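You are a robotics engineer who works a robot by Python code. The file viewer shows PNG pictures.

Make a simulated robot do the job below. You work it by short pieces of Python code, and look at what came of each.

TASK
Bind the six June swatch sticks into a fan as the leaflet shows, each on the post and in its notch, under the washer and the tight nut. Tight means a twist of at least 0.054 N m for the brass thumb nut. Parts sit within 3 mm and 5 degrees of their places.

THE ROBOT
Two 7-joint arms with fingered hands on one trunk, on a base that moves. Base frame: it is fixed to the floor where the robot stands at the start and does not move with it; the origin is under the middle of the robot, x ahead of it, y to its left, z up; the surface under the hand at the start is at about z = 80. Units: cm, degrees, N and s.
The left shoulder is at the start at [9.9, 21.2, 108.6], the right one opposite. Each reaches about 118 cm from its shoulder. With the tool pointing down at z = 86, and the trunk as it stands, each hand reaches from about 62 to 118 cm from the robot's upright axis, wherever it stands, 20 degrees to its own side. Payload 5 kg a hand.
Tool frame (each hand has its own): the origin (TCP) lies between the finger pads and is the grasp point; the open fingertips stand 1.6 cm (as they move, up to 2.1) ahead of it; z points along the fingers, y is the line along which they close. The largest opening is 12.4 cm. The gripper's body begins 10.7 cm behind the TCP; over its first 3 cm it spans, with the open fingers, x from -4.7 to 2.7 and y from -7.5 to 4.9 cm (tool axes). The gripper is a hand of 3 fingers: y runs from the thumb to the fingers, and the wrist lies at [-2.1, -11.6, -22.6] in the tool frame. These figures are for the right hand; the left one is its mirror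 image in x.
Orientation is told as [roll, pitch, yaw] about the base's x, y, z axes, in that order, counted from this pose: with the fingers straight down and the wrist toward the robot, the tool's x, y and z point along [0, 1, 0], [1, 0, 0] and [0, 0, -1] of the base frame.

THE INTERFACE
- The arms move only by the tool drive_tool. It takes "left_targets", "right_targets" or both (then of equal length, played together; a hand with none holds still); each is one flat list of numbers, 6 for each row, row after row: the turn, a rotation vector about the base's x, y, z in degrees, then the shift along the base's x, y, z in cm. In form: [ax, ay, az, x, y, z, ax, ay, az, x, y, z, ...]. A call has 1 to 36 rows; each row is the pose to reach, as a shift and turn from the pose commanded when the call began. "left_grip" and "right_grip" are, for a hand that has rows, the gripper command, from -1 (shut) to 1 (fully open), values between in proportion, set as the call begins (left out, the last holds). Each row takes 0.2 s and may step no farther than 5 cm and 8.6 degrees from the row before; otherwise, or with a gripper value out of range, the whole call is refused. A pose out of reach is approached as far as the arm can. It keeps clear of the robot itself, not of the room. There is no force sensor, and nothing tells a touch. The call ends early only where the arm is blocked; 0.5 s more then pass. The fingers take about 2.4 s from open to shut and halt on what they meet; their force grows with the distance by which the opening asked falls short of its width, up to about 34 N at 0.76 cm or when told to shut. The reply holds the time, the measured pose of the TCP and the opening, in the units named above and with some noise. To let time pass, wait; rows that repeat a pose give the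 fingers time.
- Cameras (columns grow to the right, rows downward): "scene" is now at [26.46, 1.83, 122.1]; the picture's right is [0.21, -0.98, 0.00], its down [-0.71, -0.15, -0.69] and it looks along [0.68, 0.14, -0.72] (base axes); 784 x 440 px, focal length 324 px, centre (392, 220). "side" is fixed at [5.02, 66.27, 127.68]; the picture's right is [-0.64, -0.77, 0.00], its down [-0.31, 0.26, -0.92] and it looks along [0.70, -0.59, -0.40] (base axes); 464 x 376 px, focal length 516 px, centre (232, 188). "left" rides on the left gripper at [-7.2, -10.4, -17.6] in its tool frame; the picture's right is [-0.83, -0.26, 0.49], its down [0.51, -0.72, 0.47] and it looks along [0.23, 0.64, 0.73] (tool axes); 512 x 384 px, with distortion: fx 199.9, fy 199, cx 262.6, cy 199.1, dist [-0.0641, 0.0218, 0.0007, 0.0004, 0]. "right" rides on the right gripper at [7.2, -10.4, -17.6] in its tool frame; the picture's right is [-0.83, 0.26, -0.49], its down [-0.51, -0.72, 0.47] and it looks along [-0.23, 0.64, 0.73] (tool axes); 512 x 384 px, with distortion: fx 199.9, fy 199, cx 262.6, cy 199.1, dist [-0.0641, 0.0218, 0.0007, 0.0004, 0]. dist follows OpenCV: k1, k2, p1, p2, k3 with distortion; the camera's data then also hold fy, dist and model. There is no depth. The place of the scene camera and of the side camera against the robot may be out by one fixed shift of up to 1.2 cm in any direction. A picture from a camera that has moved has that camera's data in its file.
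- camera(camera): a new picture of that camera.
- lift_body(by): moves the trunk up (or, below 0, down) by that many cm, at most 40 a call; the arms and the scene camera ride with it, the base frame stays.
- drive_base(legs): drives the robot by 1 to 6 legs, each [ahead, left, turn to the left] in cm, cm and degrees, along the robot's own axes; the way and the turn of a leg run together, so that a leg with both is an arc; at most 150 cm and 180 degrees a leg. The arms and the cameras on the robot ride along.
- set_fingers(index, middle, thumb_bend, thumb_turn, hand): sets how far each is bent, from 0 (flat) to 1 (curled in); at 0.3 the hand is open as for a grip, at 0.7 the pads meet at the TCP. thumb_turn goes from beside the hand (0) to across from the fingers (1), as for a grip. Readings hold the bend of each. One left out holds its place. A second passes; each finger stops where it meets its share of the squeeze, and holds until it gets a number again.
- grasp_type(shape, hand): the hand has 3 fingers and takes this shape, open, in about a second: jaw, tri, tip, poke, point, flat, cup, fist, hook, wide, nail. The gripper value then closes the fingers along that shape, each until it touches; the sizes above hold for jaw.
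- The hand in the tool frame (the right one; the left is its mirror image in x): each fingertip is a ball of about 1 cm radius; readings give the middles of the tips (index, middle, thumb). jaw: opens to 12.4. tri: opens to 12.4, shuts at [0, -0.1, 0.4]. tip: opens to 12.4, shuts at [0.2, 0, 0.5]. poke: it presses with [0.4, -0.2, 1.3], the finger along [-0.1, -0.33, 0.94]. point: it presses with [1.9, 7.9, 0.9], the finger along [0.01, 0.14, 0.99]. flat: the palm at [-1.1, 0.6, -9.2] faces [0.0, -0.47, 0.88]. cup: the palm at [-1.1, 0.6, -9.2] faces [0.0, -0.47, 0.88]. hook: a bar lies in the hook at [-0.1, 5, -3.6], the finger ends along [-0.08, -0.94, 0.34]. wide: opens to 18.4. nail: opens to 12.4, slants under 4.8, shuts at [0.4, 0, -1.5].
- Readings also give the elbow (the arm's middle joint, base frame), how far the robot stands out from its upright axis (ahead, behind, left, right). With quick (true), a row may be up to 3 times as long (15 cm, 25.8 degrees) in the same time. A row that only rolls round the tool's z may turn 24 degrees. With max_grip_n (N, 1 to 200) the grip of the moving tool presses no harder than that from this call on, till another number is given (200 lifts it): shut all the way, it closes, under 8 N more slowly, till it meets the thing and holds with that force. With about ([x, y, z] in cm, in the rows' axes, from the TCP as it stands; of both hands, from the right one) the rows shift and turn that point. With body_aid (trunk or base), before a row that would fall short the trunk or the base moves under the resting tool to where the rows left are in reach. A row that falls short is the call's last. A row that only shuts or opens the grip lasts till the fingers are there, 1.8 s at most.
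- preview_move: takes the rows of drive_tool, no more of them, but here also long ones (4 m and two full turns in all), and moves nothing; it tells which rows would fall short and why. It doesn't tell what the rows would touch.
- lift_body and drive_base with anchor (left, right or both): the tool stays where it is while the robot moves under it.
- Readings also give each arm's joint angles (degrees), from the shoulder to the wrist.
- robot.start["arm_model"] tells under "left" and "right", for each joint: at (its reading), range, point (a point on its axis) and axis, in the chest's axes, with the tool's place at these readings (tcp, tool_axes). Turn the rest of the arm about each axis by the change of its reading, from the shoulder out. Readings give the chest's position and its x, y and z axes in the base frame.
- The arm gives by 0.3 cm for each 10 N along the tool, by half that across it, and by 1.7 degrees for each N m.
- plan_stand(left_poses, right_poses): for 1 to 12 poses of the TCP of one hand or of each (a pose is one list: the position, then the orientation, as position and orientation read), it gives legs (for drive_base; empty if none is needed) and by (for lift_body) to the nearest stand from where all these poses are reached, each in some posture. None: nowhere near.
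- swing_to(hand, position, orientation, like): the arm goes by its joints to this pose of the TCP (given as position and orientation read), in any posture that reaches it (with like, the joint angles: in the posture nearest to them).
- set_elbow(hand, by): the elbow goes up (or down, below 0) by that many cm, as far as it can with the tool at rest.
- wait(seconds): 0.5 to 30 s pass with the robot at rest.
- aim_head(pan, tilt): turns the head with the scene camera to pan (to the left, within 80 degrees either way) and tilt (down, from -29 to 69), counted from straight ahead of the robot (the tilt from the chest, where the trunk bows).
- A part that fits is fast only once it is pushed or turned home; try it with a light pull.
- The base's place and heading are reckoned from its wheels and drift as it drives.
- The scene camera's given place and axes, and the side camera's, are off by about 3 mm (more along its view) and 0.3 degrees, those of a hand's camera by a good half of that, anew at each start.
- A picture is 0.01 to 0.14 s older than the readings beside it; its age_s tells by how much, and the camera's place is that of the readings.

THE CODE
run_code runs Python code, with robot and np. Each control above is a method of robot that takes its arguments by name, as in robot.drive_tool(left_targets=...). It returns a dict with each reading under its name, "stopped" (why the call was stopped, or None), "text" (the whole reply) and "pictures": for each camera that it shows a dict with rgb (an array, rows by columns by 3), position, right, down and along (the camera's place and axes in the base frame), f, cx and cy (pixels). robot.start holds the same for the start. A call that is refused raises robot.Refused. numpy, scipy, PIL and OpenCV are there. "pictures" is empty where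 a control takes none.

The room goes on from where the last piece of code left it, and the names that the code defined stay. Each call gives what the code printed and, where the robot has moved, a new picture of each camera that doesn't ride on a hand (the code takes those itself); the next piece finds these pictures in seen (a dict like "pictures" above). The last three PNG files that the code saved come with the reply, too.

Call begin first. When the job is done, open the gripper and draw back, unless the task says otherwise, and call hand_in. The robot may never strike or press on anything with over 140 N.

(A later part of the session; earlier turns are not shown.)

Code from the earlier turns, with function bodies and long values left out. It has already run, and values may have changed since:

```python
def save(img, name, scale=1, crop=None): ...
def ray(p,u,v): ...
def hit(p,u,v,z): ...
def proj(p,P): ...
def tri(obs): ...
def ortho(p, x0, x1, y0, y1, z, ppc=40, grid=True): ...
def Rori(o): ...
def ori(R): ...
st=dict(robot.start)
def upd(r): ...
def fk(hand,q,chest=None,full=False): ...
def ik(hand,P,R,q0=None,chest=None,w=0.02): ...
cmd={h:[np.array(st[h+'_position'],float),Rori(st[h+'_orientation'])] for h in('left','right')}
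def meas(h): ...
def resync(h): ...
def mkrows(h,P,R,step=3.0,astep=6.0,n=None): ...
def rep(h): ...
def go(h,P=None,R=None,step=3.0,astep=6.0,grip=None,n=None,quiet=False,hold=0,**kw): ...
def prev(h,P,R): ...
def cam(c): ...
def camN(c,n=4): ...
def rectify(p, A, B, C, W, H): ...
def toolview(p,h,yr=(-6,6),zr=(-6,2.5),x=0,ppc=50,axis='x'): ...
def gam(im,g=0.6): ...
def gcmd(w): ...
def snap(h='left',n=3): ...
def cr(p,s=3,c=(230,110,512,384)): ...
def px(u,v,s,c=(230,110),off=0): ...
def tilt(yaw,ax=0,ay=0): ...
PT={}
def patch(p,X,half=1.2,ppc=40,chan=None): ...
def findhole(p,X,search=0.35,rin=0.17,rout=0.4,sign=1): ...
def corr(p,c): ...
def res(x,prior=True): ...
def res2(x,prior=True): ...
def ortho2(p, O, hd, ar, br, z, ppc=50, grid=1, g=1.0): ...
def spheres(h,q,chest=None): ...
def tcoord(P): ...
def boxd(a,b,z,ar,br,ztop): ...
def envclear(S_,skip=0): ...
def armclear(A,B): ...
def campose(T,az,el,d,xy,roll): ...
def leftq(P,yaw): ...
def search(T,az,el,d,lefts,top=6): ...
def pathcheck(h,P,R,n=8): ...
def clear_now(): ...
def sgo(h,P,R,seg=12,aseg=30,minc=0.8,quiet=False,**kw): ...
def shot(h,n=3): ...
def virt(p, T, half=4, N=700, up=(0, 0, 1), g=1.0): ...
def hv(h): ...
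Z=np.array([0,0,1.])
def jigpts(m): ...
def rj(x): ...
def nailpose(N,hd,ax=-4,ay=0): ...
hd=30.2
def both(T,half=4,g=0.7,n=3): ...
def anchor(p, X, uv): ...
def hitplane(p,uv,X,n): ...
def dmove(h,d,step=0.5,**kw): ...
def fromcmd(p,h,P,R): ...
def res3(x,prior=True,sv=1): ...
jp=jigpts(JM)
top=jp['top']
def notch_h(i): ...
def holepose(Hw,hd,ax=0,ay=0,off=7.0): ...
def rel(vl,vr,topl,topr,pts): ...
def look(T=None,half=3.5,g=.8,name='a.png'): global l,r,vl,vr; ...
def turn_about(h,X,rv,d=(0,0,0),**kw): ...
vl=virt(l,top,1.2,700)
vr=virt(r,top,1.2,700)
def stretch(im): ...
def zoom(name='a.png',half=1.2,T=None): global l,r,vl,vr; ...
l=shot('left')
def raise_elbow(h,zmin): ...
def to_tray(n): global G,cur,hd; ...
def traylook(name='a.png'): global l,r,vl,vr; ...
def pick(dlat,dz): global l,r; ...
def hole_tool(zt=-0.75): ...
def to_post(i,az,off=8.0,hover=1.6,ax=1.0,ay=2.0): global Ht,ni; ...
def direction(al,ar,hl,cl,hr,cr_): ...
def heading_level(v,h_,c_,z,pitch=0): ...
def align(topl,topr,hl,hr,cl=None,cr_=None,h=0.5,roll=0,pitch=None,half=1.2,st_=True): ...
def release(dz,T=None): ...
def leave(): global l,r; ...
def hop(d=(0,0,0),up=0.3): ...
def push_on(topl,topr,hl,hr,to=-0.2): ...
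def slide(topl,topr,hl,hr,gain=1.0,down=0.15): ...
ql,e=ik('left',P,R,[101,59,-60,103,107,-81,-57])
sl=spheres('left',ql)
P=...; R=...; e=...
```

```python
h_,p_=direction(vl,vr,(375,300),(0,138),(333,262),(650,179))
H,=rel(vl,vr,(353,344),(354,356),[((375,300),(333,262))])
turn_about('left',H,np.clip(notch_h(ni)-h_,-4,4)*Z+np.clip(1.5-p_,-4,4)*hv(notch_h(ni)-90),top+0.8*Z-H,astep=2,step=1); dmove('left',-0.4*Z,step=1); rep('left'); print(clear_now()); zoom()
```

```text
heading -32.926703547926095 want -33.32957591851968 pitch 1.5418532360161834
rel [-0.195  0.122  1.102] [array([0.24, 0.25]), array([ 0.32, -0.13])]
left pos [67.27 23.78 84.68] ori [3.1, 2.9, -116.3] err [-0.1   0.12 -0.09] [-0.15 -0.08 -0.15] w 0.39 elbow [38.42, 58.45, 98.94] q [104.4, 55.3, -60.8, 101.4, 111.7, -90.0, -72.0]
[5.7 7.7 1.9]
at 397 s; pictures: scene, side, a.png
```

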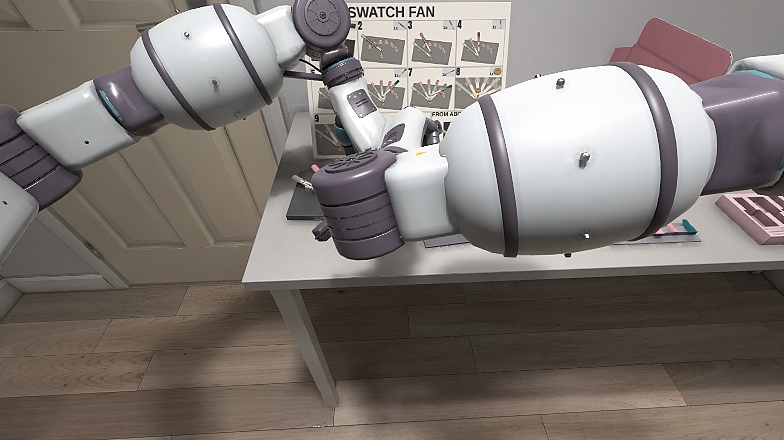

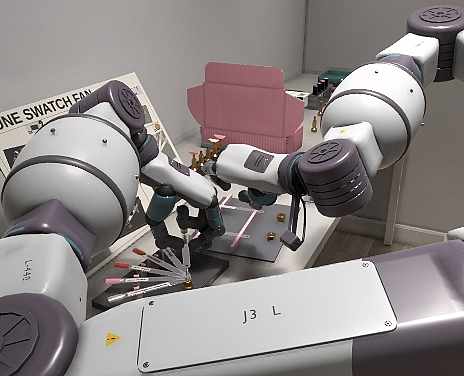

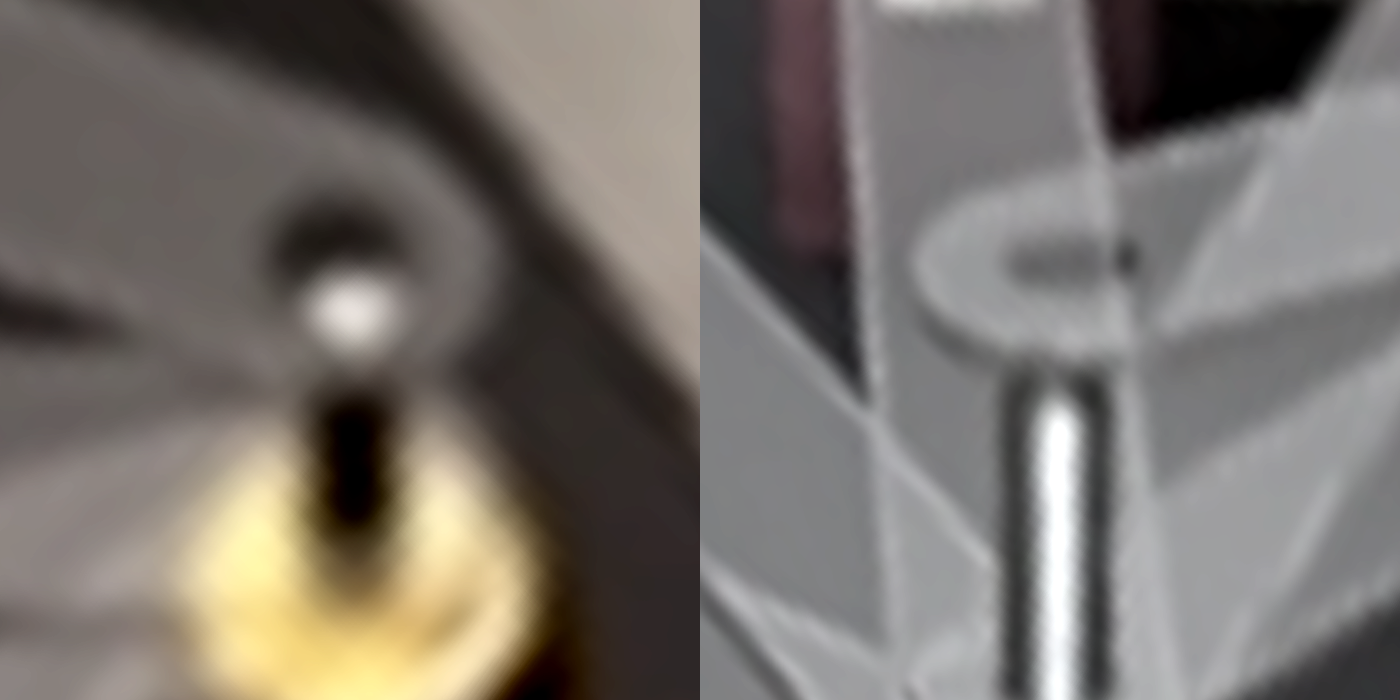

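```python
push_on((351,312),(359,365),(337,259),(373,258),to=-0.12)
```

```text
rel [ 0.053 -0.014  0.39 ] [array([-2.12, -2.08]), array([-2.73,  1.1 ])]
left pos [67.4  23.81 84.19] ori [3.0, 2.9, -116.5] err [ 0.09  0.13 -0.07] [-0.11  0.01 -0.35] w 0.39 elbow [37.95, 58.42, 98.7] q [103.8, 55.3, -60.7, 101.4, 111.4, -89.8, -72.3]
at 399 s; pictures: scene, side, a.png
```

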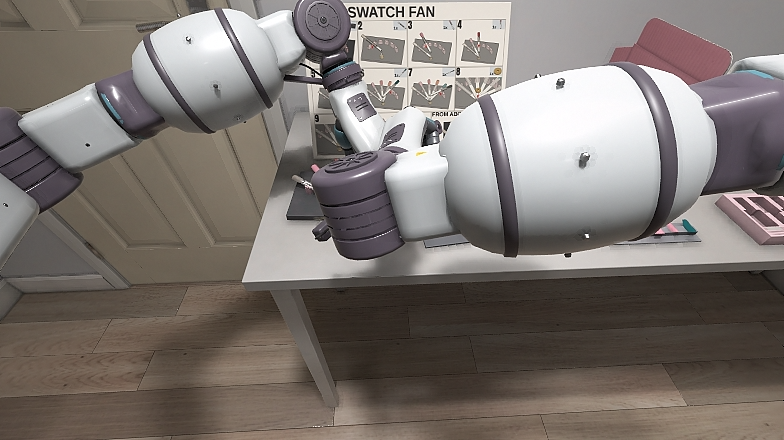

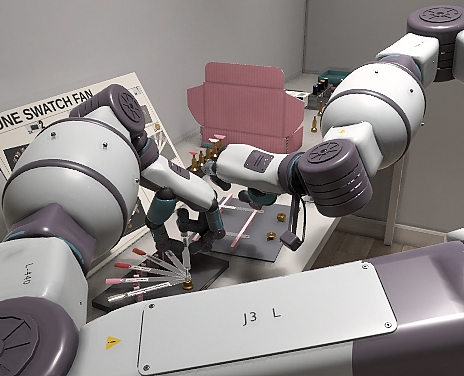

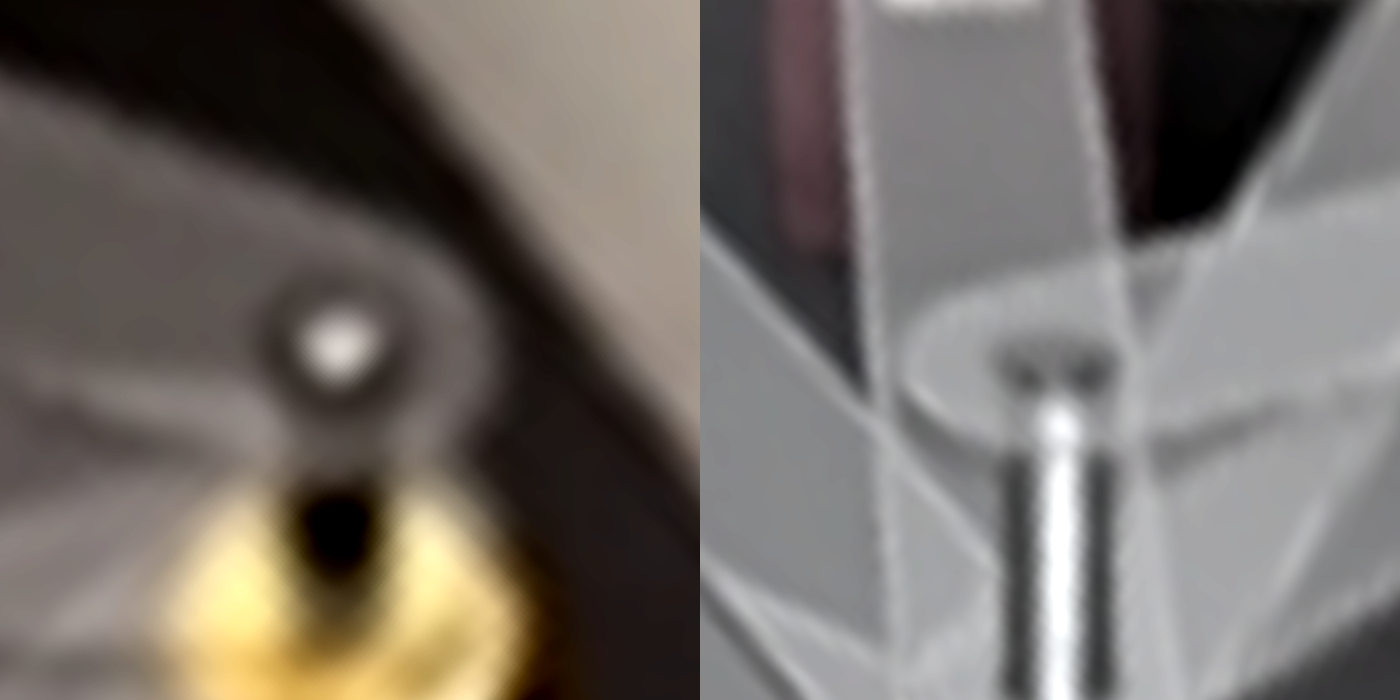

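```python
dmove('left',-0.6*Z,step=.31); rep('left'); look(top-Z+2*hv(notch_h(ni)),4.5)
save(ortho2(l,top,notch_h(ni),(-2,10),(-4,4),top[2]-.6,70,g=.7),'b.png')
```

```text
left pos [67.35 23.68 83.58] ori [3.1, 3.1, -116.3] err [ 0.04  0.   -0.08] [ 0.02 -0.17 -0.15] w 0.39 elbow [38.1, 58.9, 98.19] q [103.4, 55.4, -60.8, 101.5, 111.1, -89.4, -72.5]
at 399 s; pictures: scene, side, a.png, b.png
```

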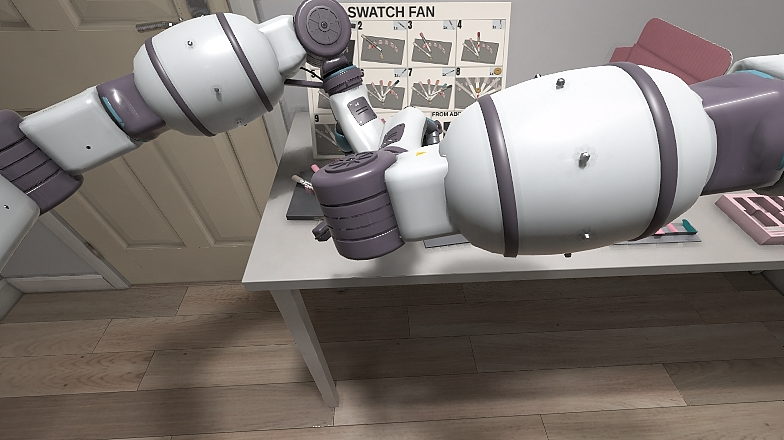

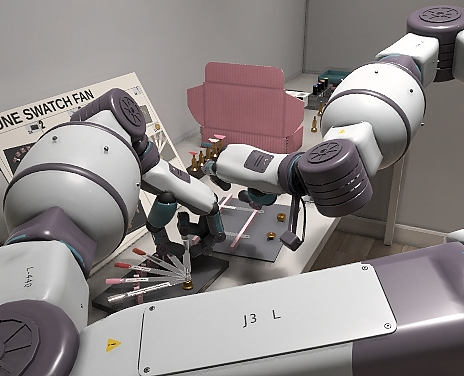

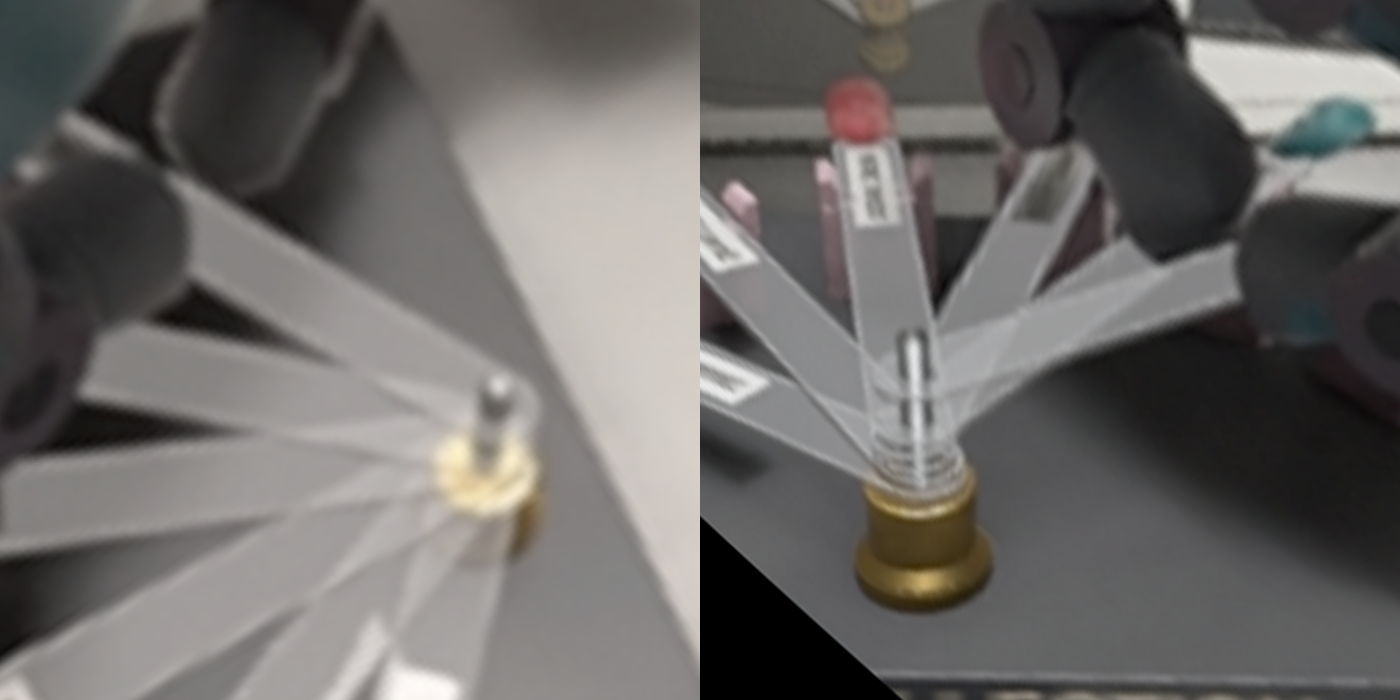

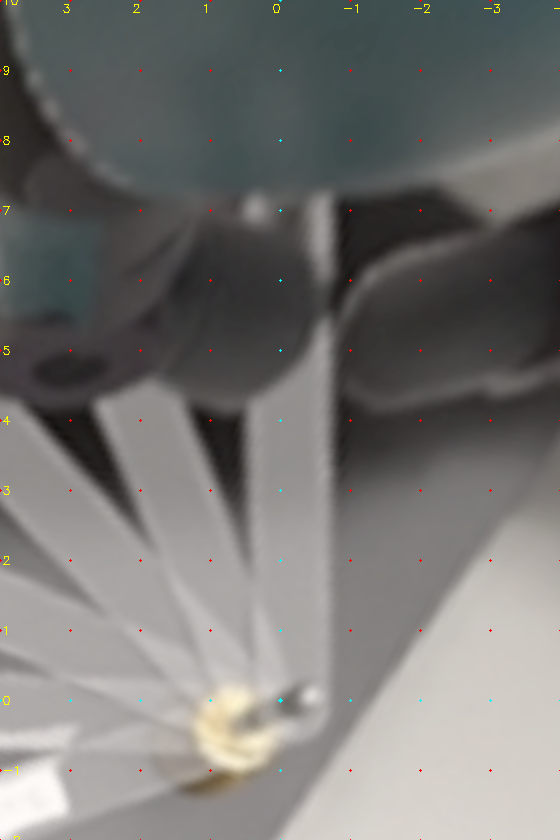

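```python
release(-0.45)
dmove('left',1.2*Z,step=.3)
sgo('right',cmd['right'][0]+[0,-6,3],cmd['right'][1],quiet=True,minc=0.3)
dmove('left',6*Z,step=1.5)
sgo('left',[64,34,100],[0,0,-60])
sgo('right',*campose(top,25,24,17,(-.8,-.3),112))
r=shot('right'); save(virt(r,top-Z+3*hv(21),10,1400,g=.8)['rgb'][350:1100],'a.png'); save(virt(r,top-Z,2,800,g=.8),'c.png')
```

```text
left pos [67.31 23.66 83.33] ori [3.1, 3.1, -116.3] err [-0.   -0.02  0.12] [ 0.02 -0.17 -0.15] w 0.26 elbow [37.91, 58.89, 98.06] q [103.0, 55.4, -60.8, 101.5, 110.8, -89.2, -72.7]
1.13 [[-0.43, 1.58, -1.43], [1.3, -0.43, -5.66], [-0.35, -1.67, -1.68]]
left pos [ 64.03  34.04 100.13] ori [0.1, -0.1, -60.0] err [0.03 0.04 0.13] [-0.04 -0.14  0.  ] w 1.17 elbow [24.85, 66.96, 106.27] q [108.7, 75.1, -51.8, 112.2, 108.3, -77.1, -22.5]
clear [20.8 13.  15.9]
right pos [69.64 15.29 92.9 ] ori [-50.4, -33.9, 43.6] err [-0.03 -0.11 -0.04] [-0.07 -0.14 -0.15] w 1.47 elbow [57.24, -25.28, 116.25] q [137.1, 9.0, -110.8, 122.7, 9.9, -103.1, 73.8]
clear [20.6  7.5  6.5]
at 412 s; pictures: scene, side, b.png, a.png, c.png
```

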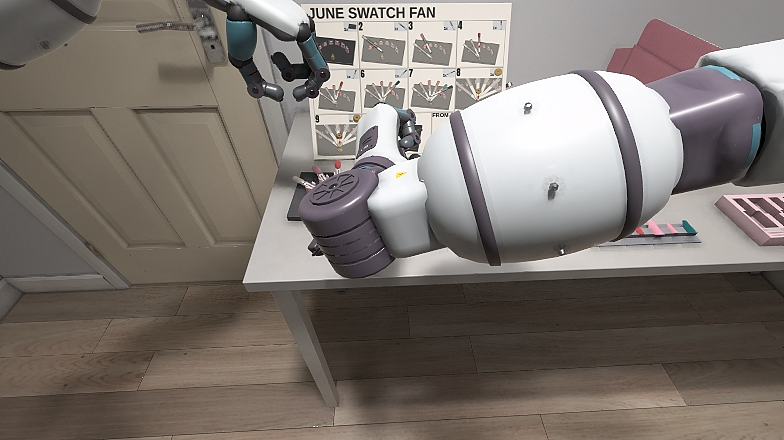

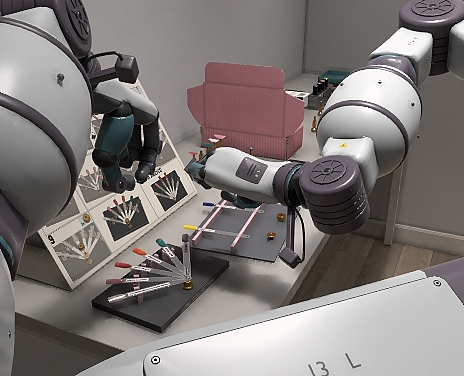

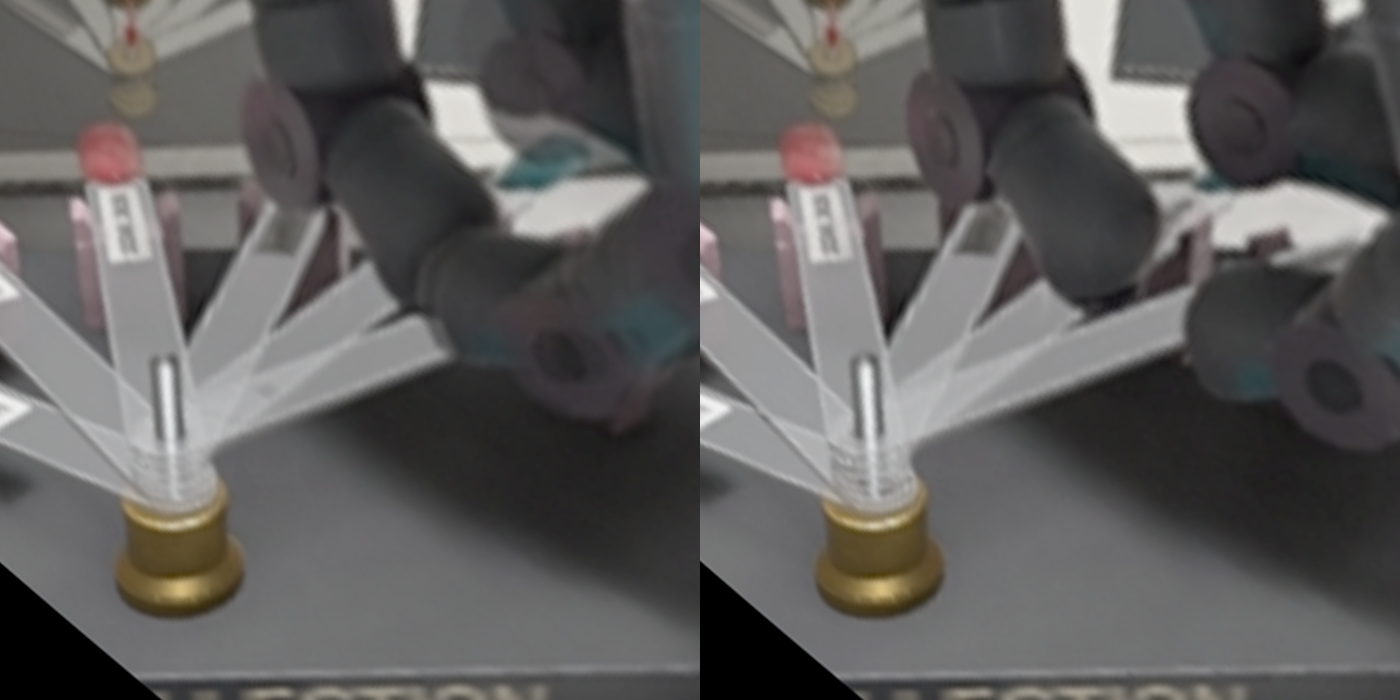

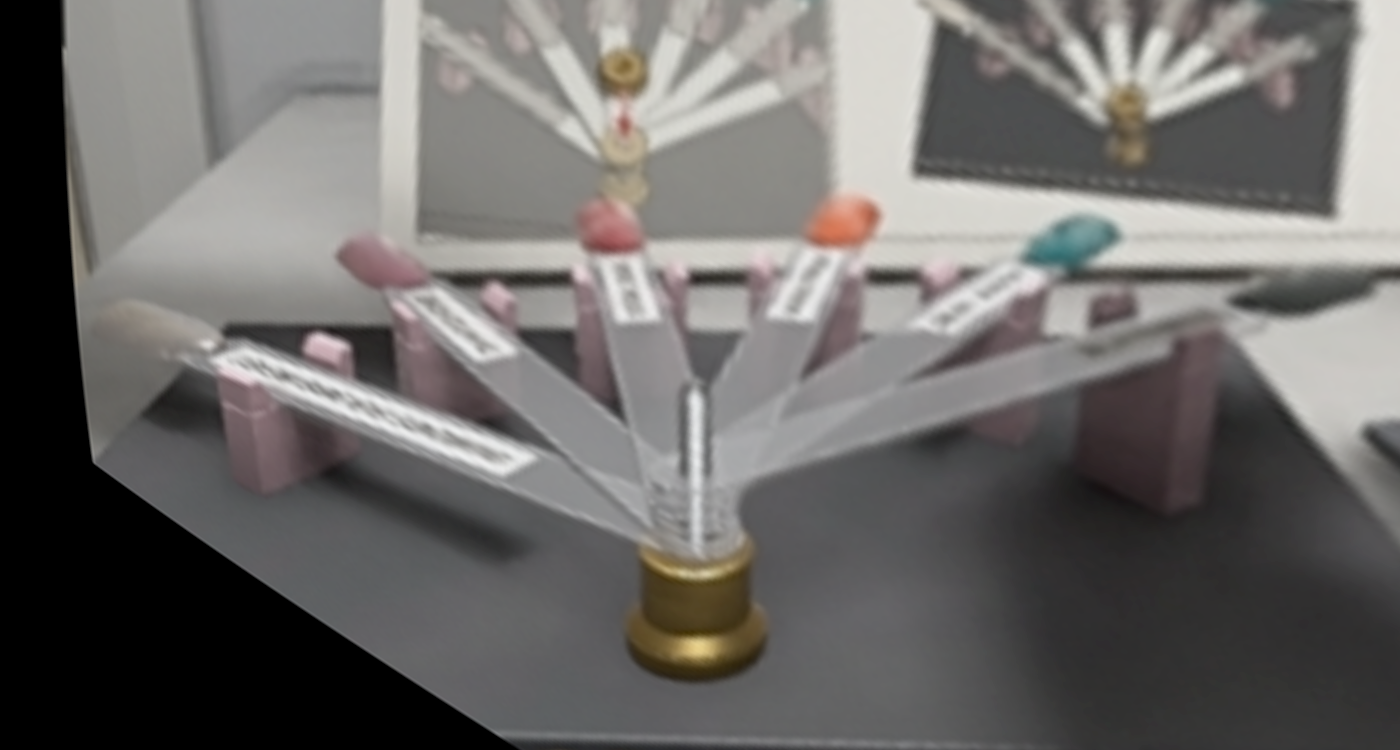

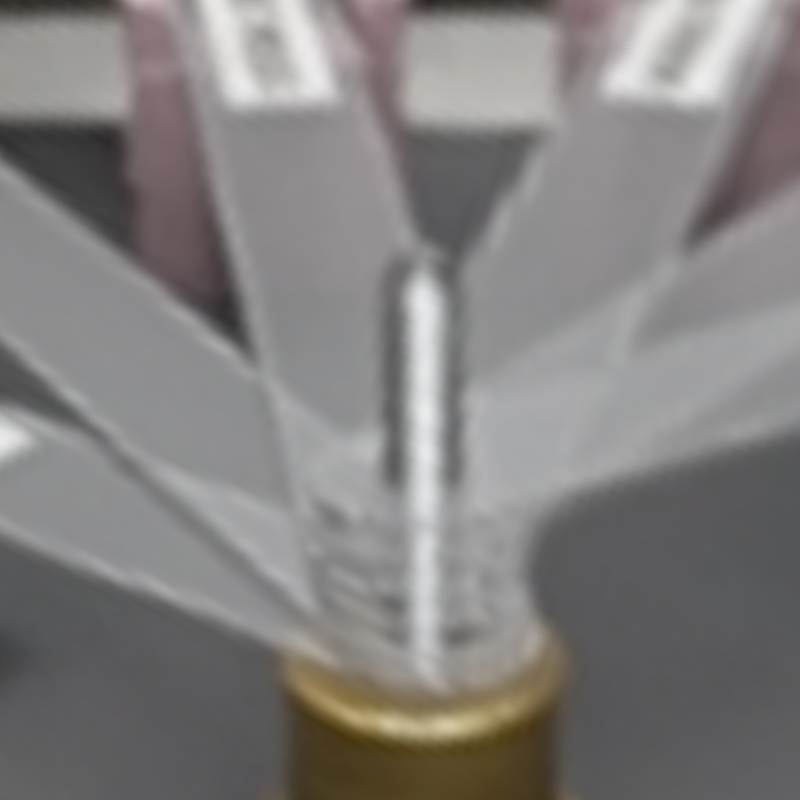

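```python
N6=jp['F'][5]+0.4*hv(notch_h(5))
a=virt(r,N6,2.5,700,g=.6)
sgo('right',*campose(N6,45,25,15,(-.85,-.4),112)); r=shot('right'); b=virt(r,N6,2.5,700,g=.6)
save(np.hstack([a['rgb'],b['rgb']]),'a.png')
sgo('right',[72,0,100],Rori([-50,-30,38]),quiet=True); sgo('right',[74,-12,102],Rori([-45,-30,40]),quiet=True)
sgo('left',[70,22,92],[0,0,-40]); l=shot('left'); save(ortho2(l,top,21.3,(-3,14),(-12,8),83.6,55,g=.7),'b.png')
sgo('left',[66,30,92],[0,0,5]); l2=shot('left'); save(ortho2(l2,top,21.3,(-3,14),(-12,8),83.6,55,g=.7),'c.png')
```

```text
right pos [81.58 13.64 90.53] ori [-50.4, -32.2, 59.5] err [ 0.   -0.12 -0.19] [-0.13  0.08 -0.02] w 1.47 elbow [55.16, -34.15, 116.74] q [138.9, 19.4, -117.0, 113.6, -0.7, -69.0, 73.8]
clear [20.8  4.  13.2]
left pos [70.07 21.81 91.84] ori [0.1, 0.3, -39.8] err [ 0.07 -0.19 -0.16] [0.27 0.17 0.2 ] w 1.17 elbow [34.12, 62.09, 102.52] q [109.4, 63.1, -61.0, 117.5, 81.5, -69.7, 12.9]
clear [12.6 19.6 24.5]
left pos [66.13 29.99 92.19] ori [0.0, 0.1, 4.9] err [ 0.13 -0.01  0.19] [-0.01  0.1  -0.1 ] w 1.17 elbow [28.19, 65.25, 104.77] q [111.1, 71.5, -63.0, 129.4, 61.9, -84.2, 60.2]
clear [12.7 19.6 24.8]
at 426 s; pictures: scene, side, a.png, b.png, c.png
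```

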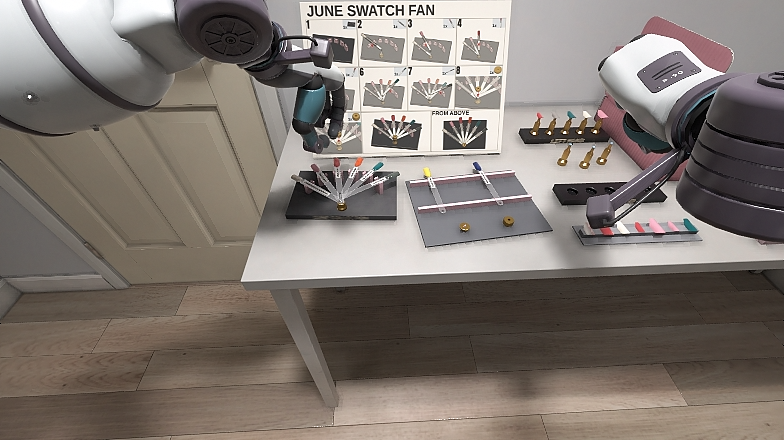

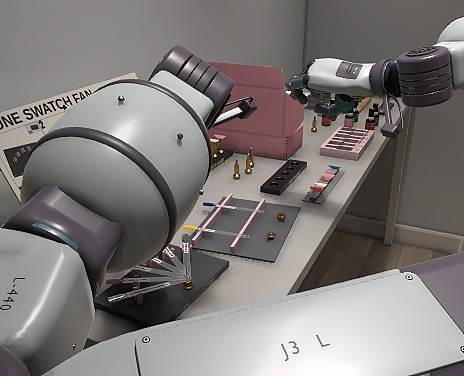

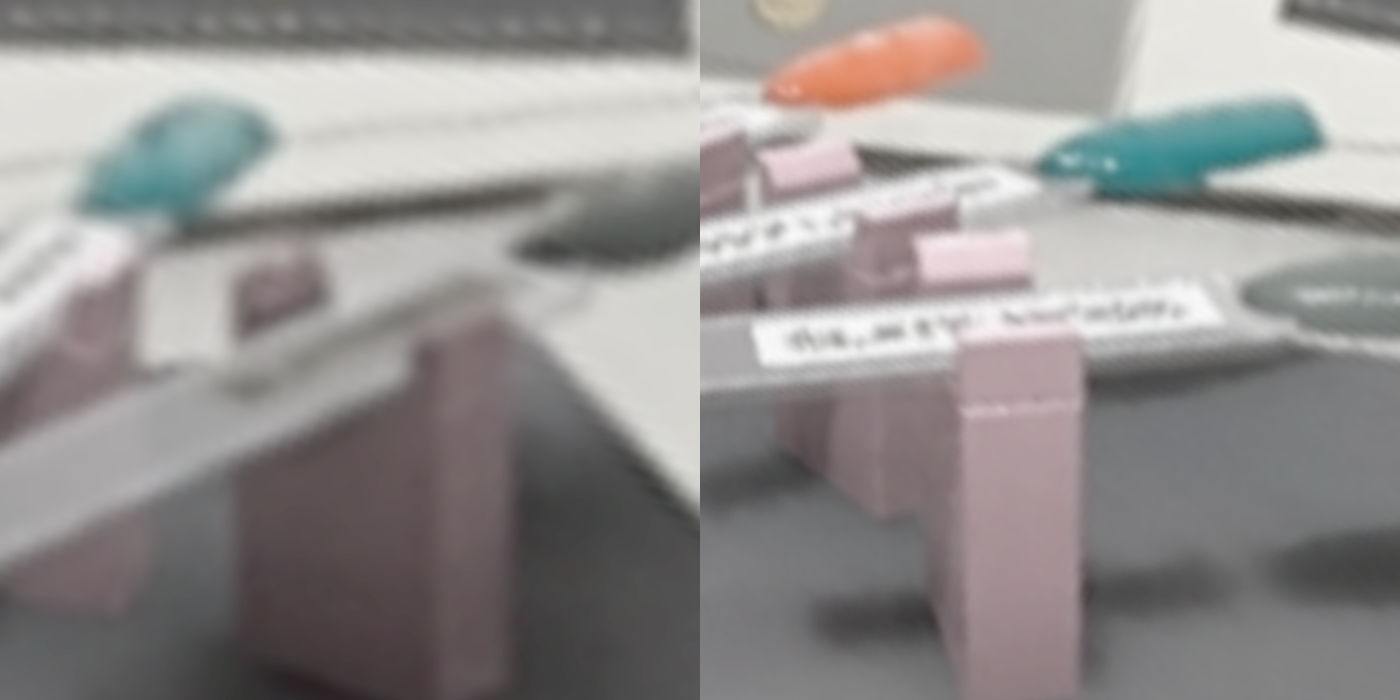

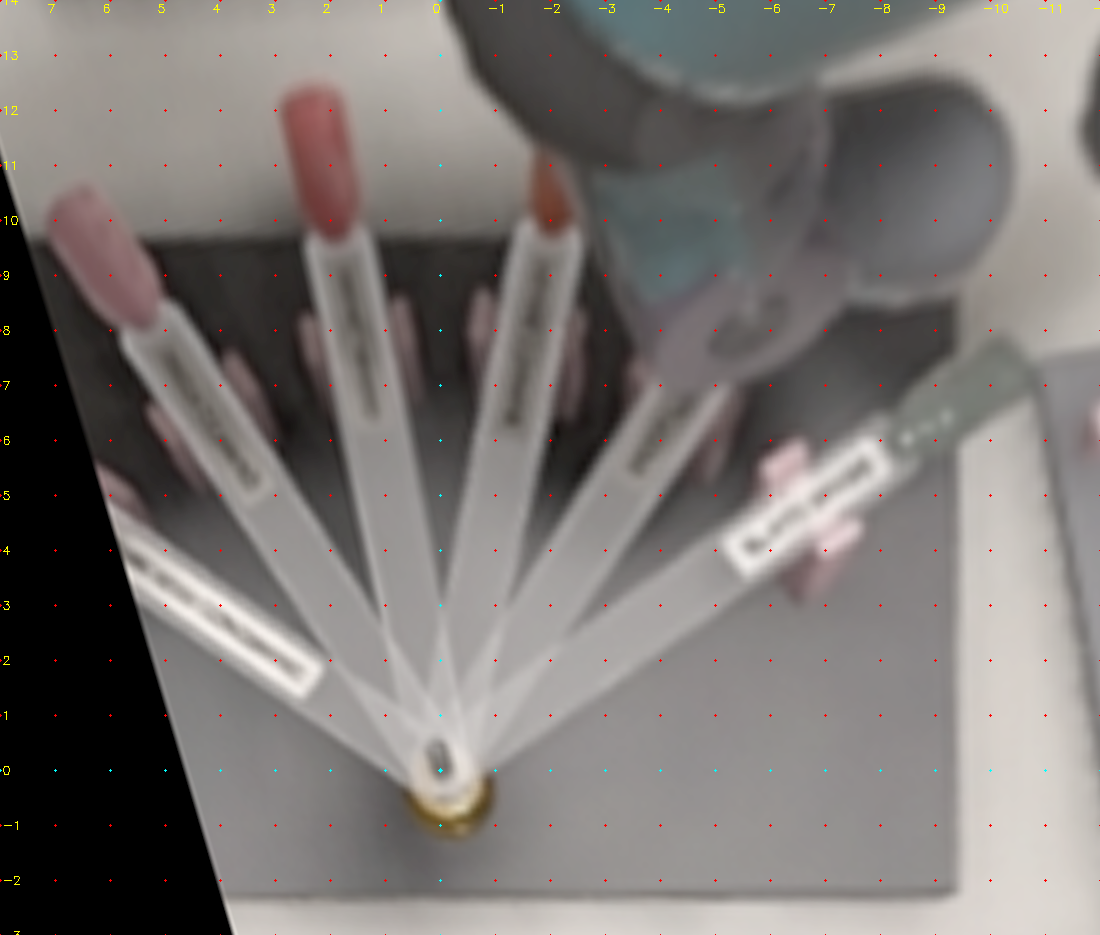

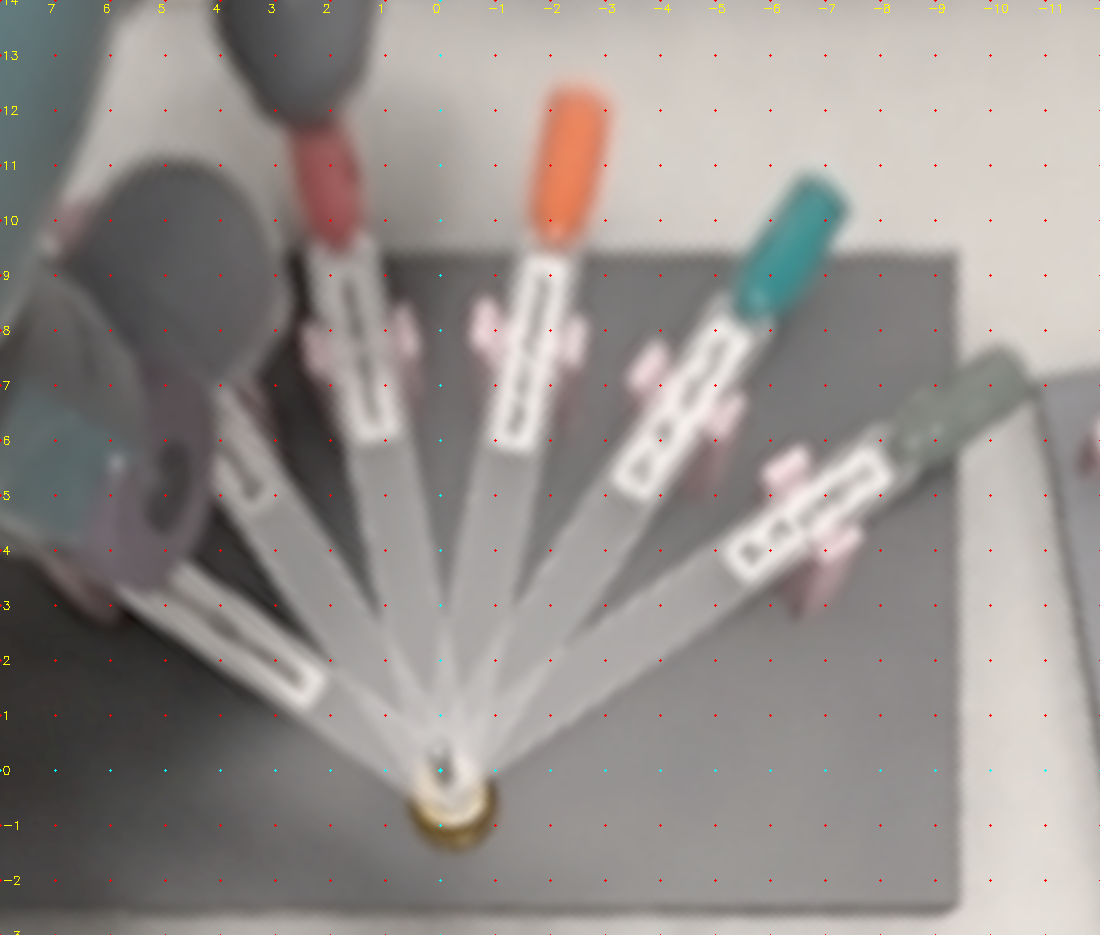

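```python
W=PT['washer']; NUT=PT['nut']
sgo('left',[64,32,98],[0,0,-30],quiet=True)
Pw,Rw=campose(W,40,20,14,(-1.0,-.55),100)
sgo('right',Pw+[0,-3,6],Rw,quiet=True); sgo('right',Pw,Rw)
r=shot('right'); a=virt(r,W,1.8,700,g=.7); b=virt(r,NUT-.5*Z,1.8,700,g=.7)
save(np.hstack([a['rgb'],b['rgb']]),'a.png')
Pw,Rw=campose(NUT,40,20,14,(-1.0,-.55),100); sgo('right',Pw,Rw)
r=shot('right'); b=virt(r,NUT-.5*Z,1.8,700,g=.7); save(b,'b.png')
```

```text
right pos [77.46 -4.99 91.54] ori [-65.1, -36.1, 60.5] err [0.19 0.02 0.07] [ 0.07 -0.23 -0.3 ] w 1.47 elbow [48.12, -49.76, 111.01] q [132.4, 40.7, -118.6, 128.5, -22.2, -78.1, 66.3]
clear [18.6  4.4 26.7]
right pos [ 81.58 -11.87  92.08] ori [-65.0, -35.8, 60.9] err [0.09 0.   0.13] [-0.15 -0.02  0.16] w 1.47 elbow [43.55, -55.04, 111.53] q [133.8, 48.8, -119.4, 124.7, -25.3, -66.3, 69.2]
clear [18.5  4.5 33.9]
at 433 s; pictures: scene, side, a.png, b.png
```

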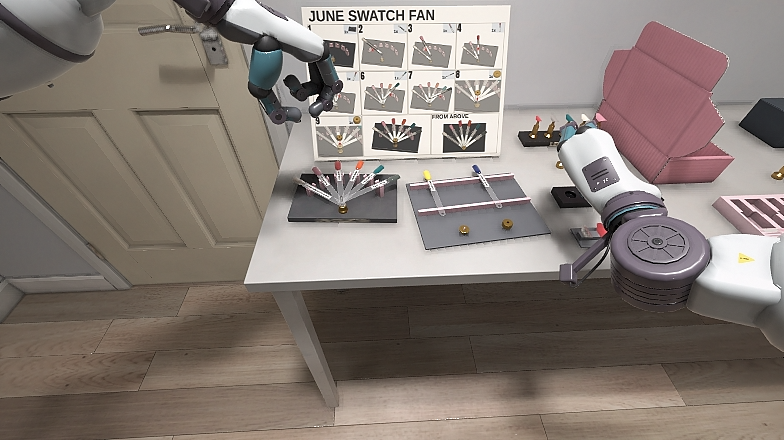

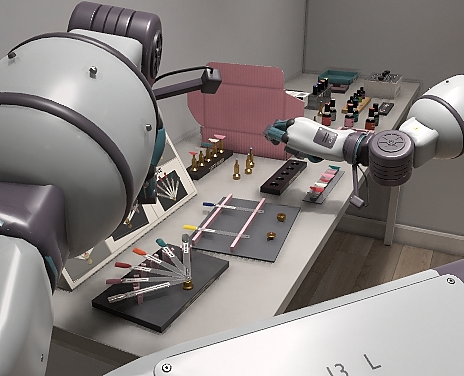

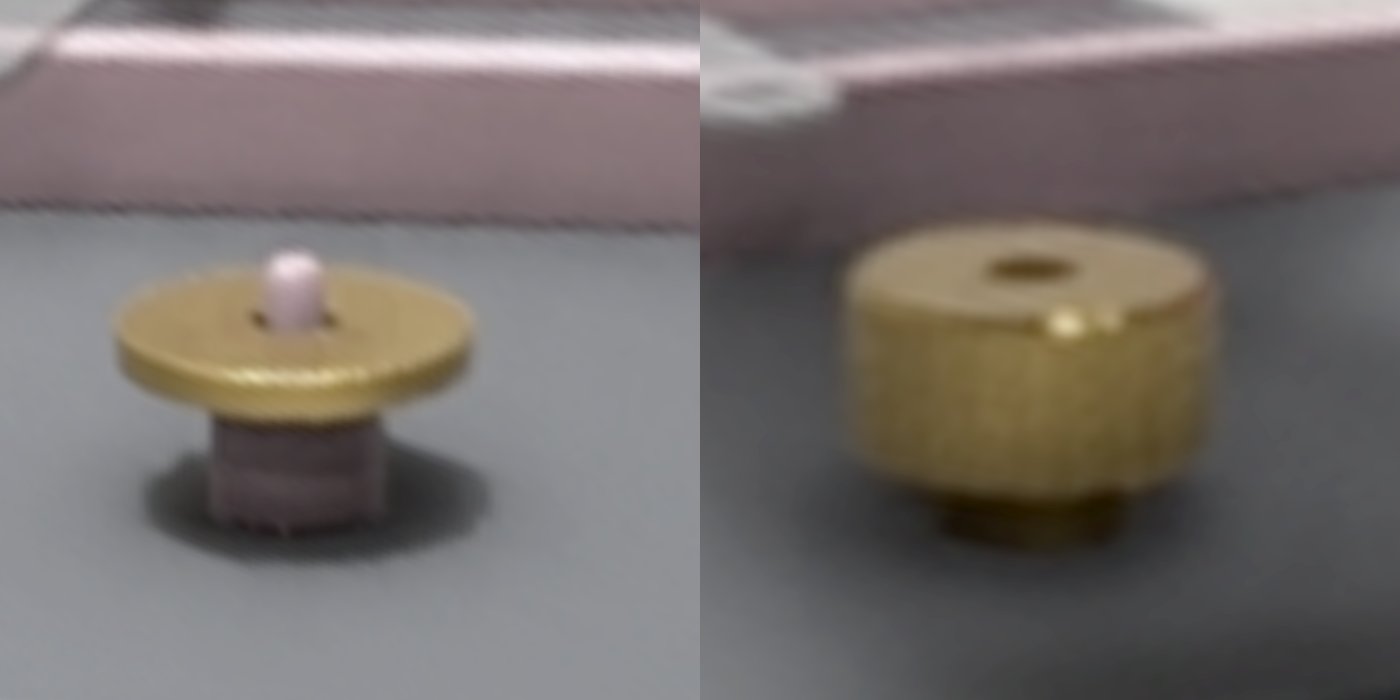

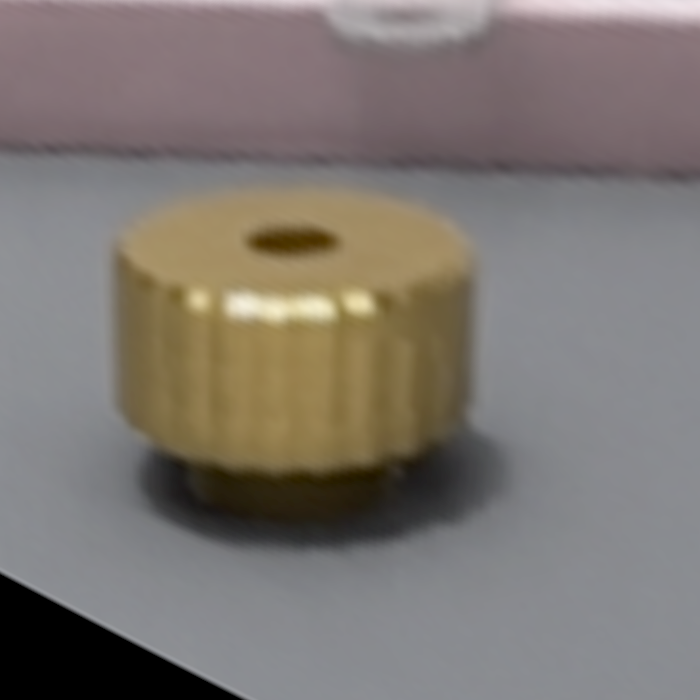

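```python
hd=30.; G=W.copy()
Pr,Rr_=campose(G,hd,18,16,(-1.0,-.55),100)
sgo('right',Pr+[0,-8,6],Rr_,quiet=True)
go('left',grip=gcmd(1.9),hold=2,quiet=True)
P,R=nailpose(G+12*Z,hd,ax=-2); sgo('left',P,R,quiet=True); raise_elbow('left',99)
go('left',P-8*Z,R,step=2,quiet=True); go('left',P-10.8*Z,R,step=1)
sgo('right',Pr+[-1,-1,2.5],Rr_,quiet=True); sgo('right',Pr,Rr_)
look(G,3); print(st['left_fingertips'])
```

```text
left pos [66.71  5.15 81.87] ori [-0.1, -2.0, -59.9] err [-0.04  0.05  0.01] [-0.05  0.09  0.1 ] w 1.83 elbow [41.85, 55.33, 95.97] q [103.4, 49.3, -67.8, 119.4, 74.8, -62.2, 6.9]
right pos [73.25 -8.05 92.17] ori [-65.9, -37.9, 51.3] err [-0.18 -0.18  0.02] [ 0.03 -0.14  0.02] w 1.47 elbow [48.83, -49.63, 109.73] q [131.7, 39.9, -118.0, 134.1, -20.2, -93.8, 63.6]
clear [4.9 6.5 4. ]
[[-0.6, 1.85, -1.37], [1.3, -0.43, -5.66], [-0.32, -2.0, -1.62]]
at 444 s; pictures: scene, side, a.png
```

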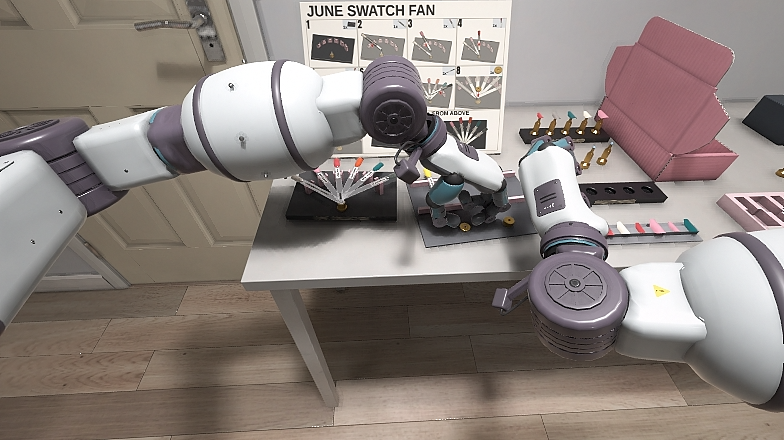

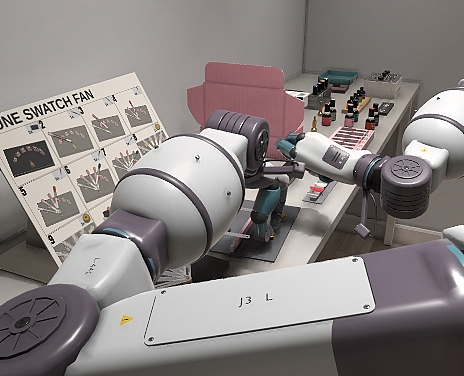

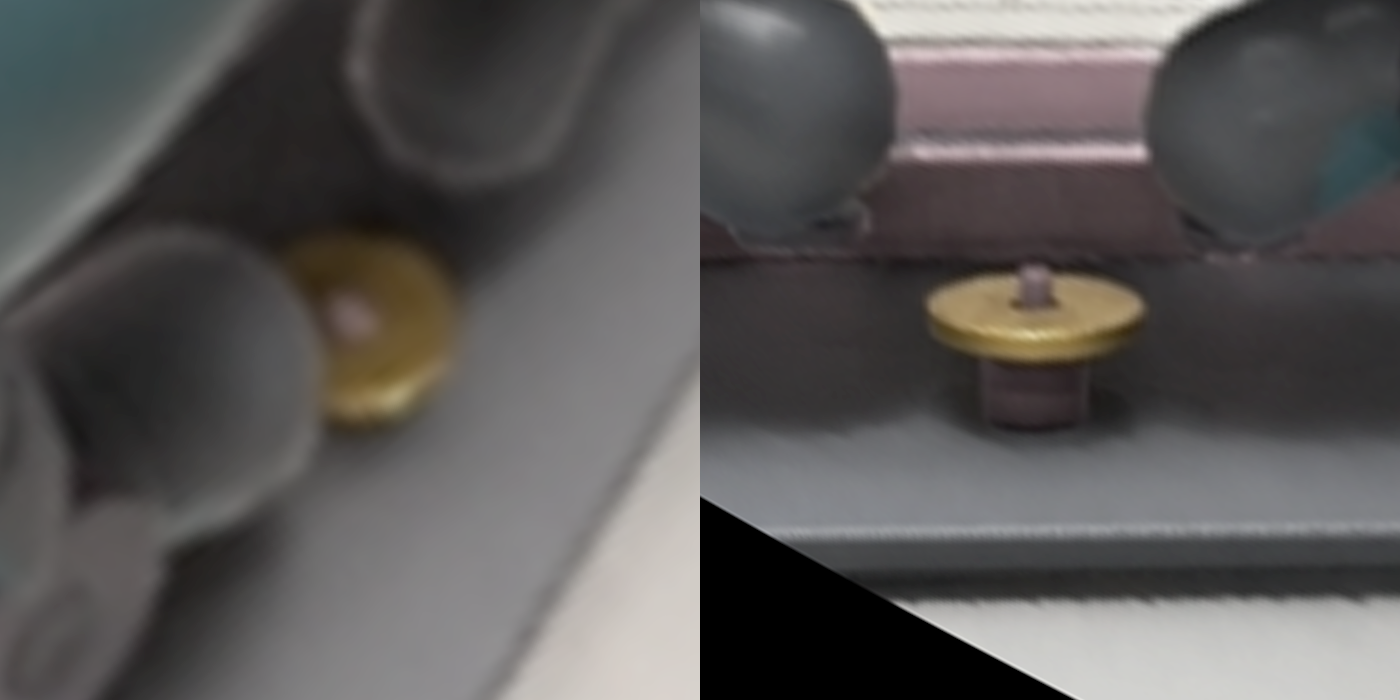

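```python
P,R=meas('left'); Xw=hit(vl,357,325,W[2]); t=R.T@(Xw-P); print('washer in tool',t)
dx=t[0]-(-0.42)
dmove('left',dx*hv(hd)-0.12*hv(hd+90)-0.3*Z,step=.5); dmove('left',-0.7*Z,step=.36); rep('left')
look(G,2.5)
```

```text
washer in tool [-0.353  0.187  0.353]
left pos [67.    4.98 80.8 ] ori [-0.1, -1.9, -60.0] err [ 0.13 -0.05 -0.06] [ 0.04  0.14 -0.  ] w 1.83 elbow [41.82, 55.23, 95.94] q [103.1, 49.2, -68.7, 118.9, 74.2, -61.2, 6.7]
at 446 s; pictures: scene, side, a.png
```

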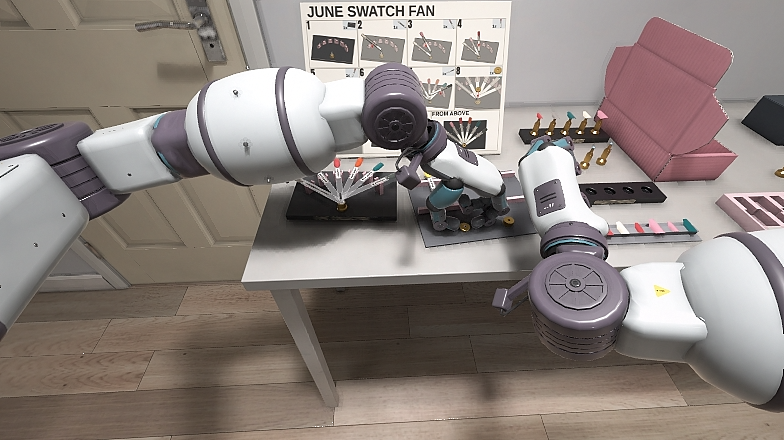

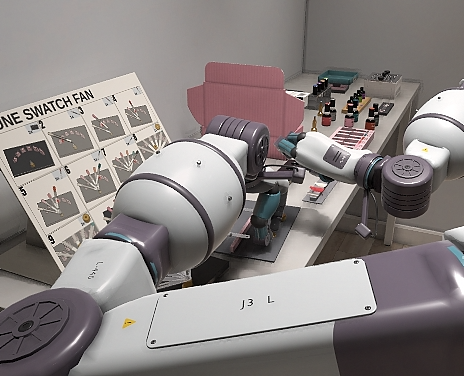

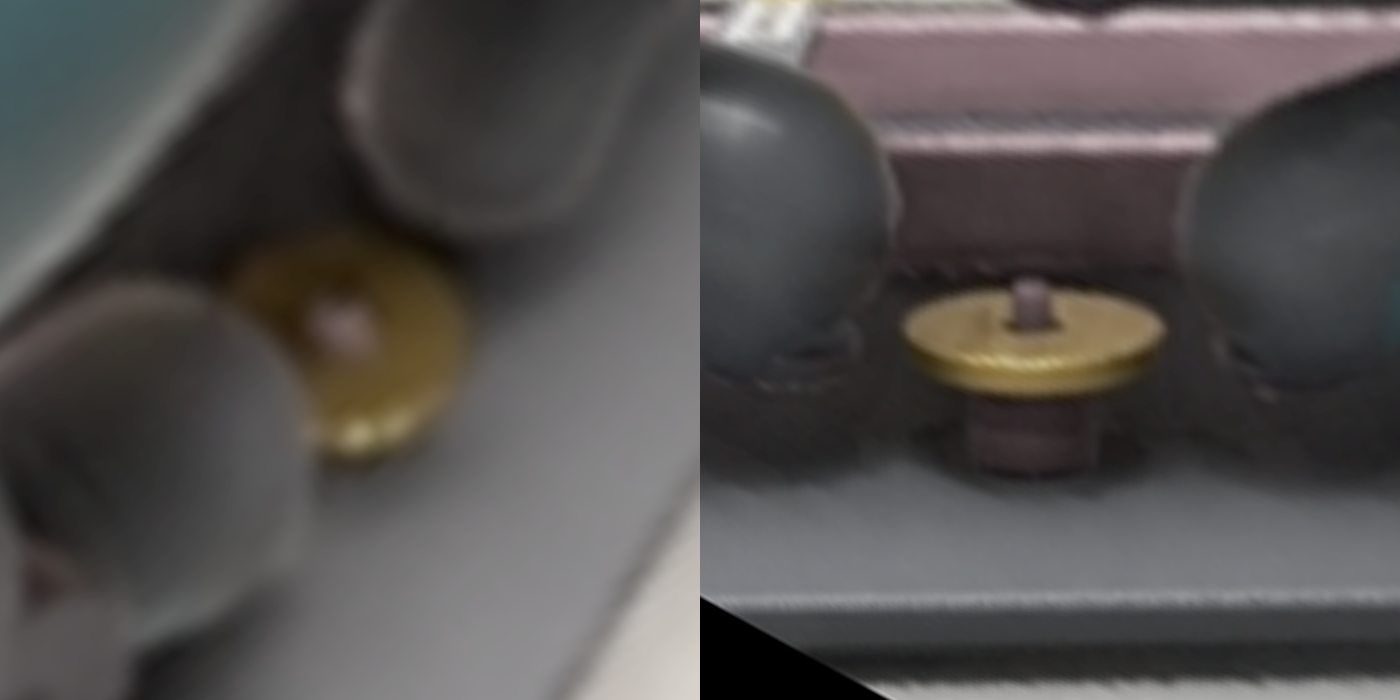

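```python
dmove('left',-0.13*Z)
go('left',grip=-1,hold=4,max_grip_n=5,quiet=True); print(st['left_width'],st['left_fingertips'])
look(G,2.5,name='b.png')
dmove('left',0.7*Z,step=.25); dmove('left',0.5*Z,step=.5); print(st['left_width'])
look(G+1.2*Z,2.5)
```

```text
0.97 [[-0.52, 1.35, -1.45], [1.13, -0.42, -6.43], [-0.29, -1.65, -1.66]]
0.96
at 449 s; pictures: scene, side, b.png, a.png
```

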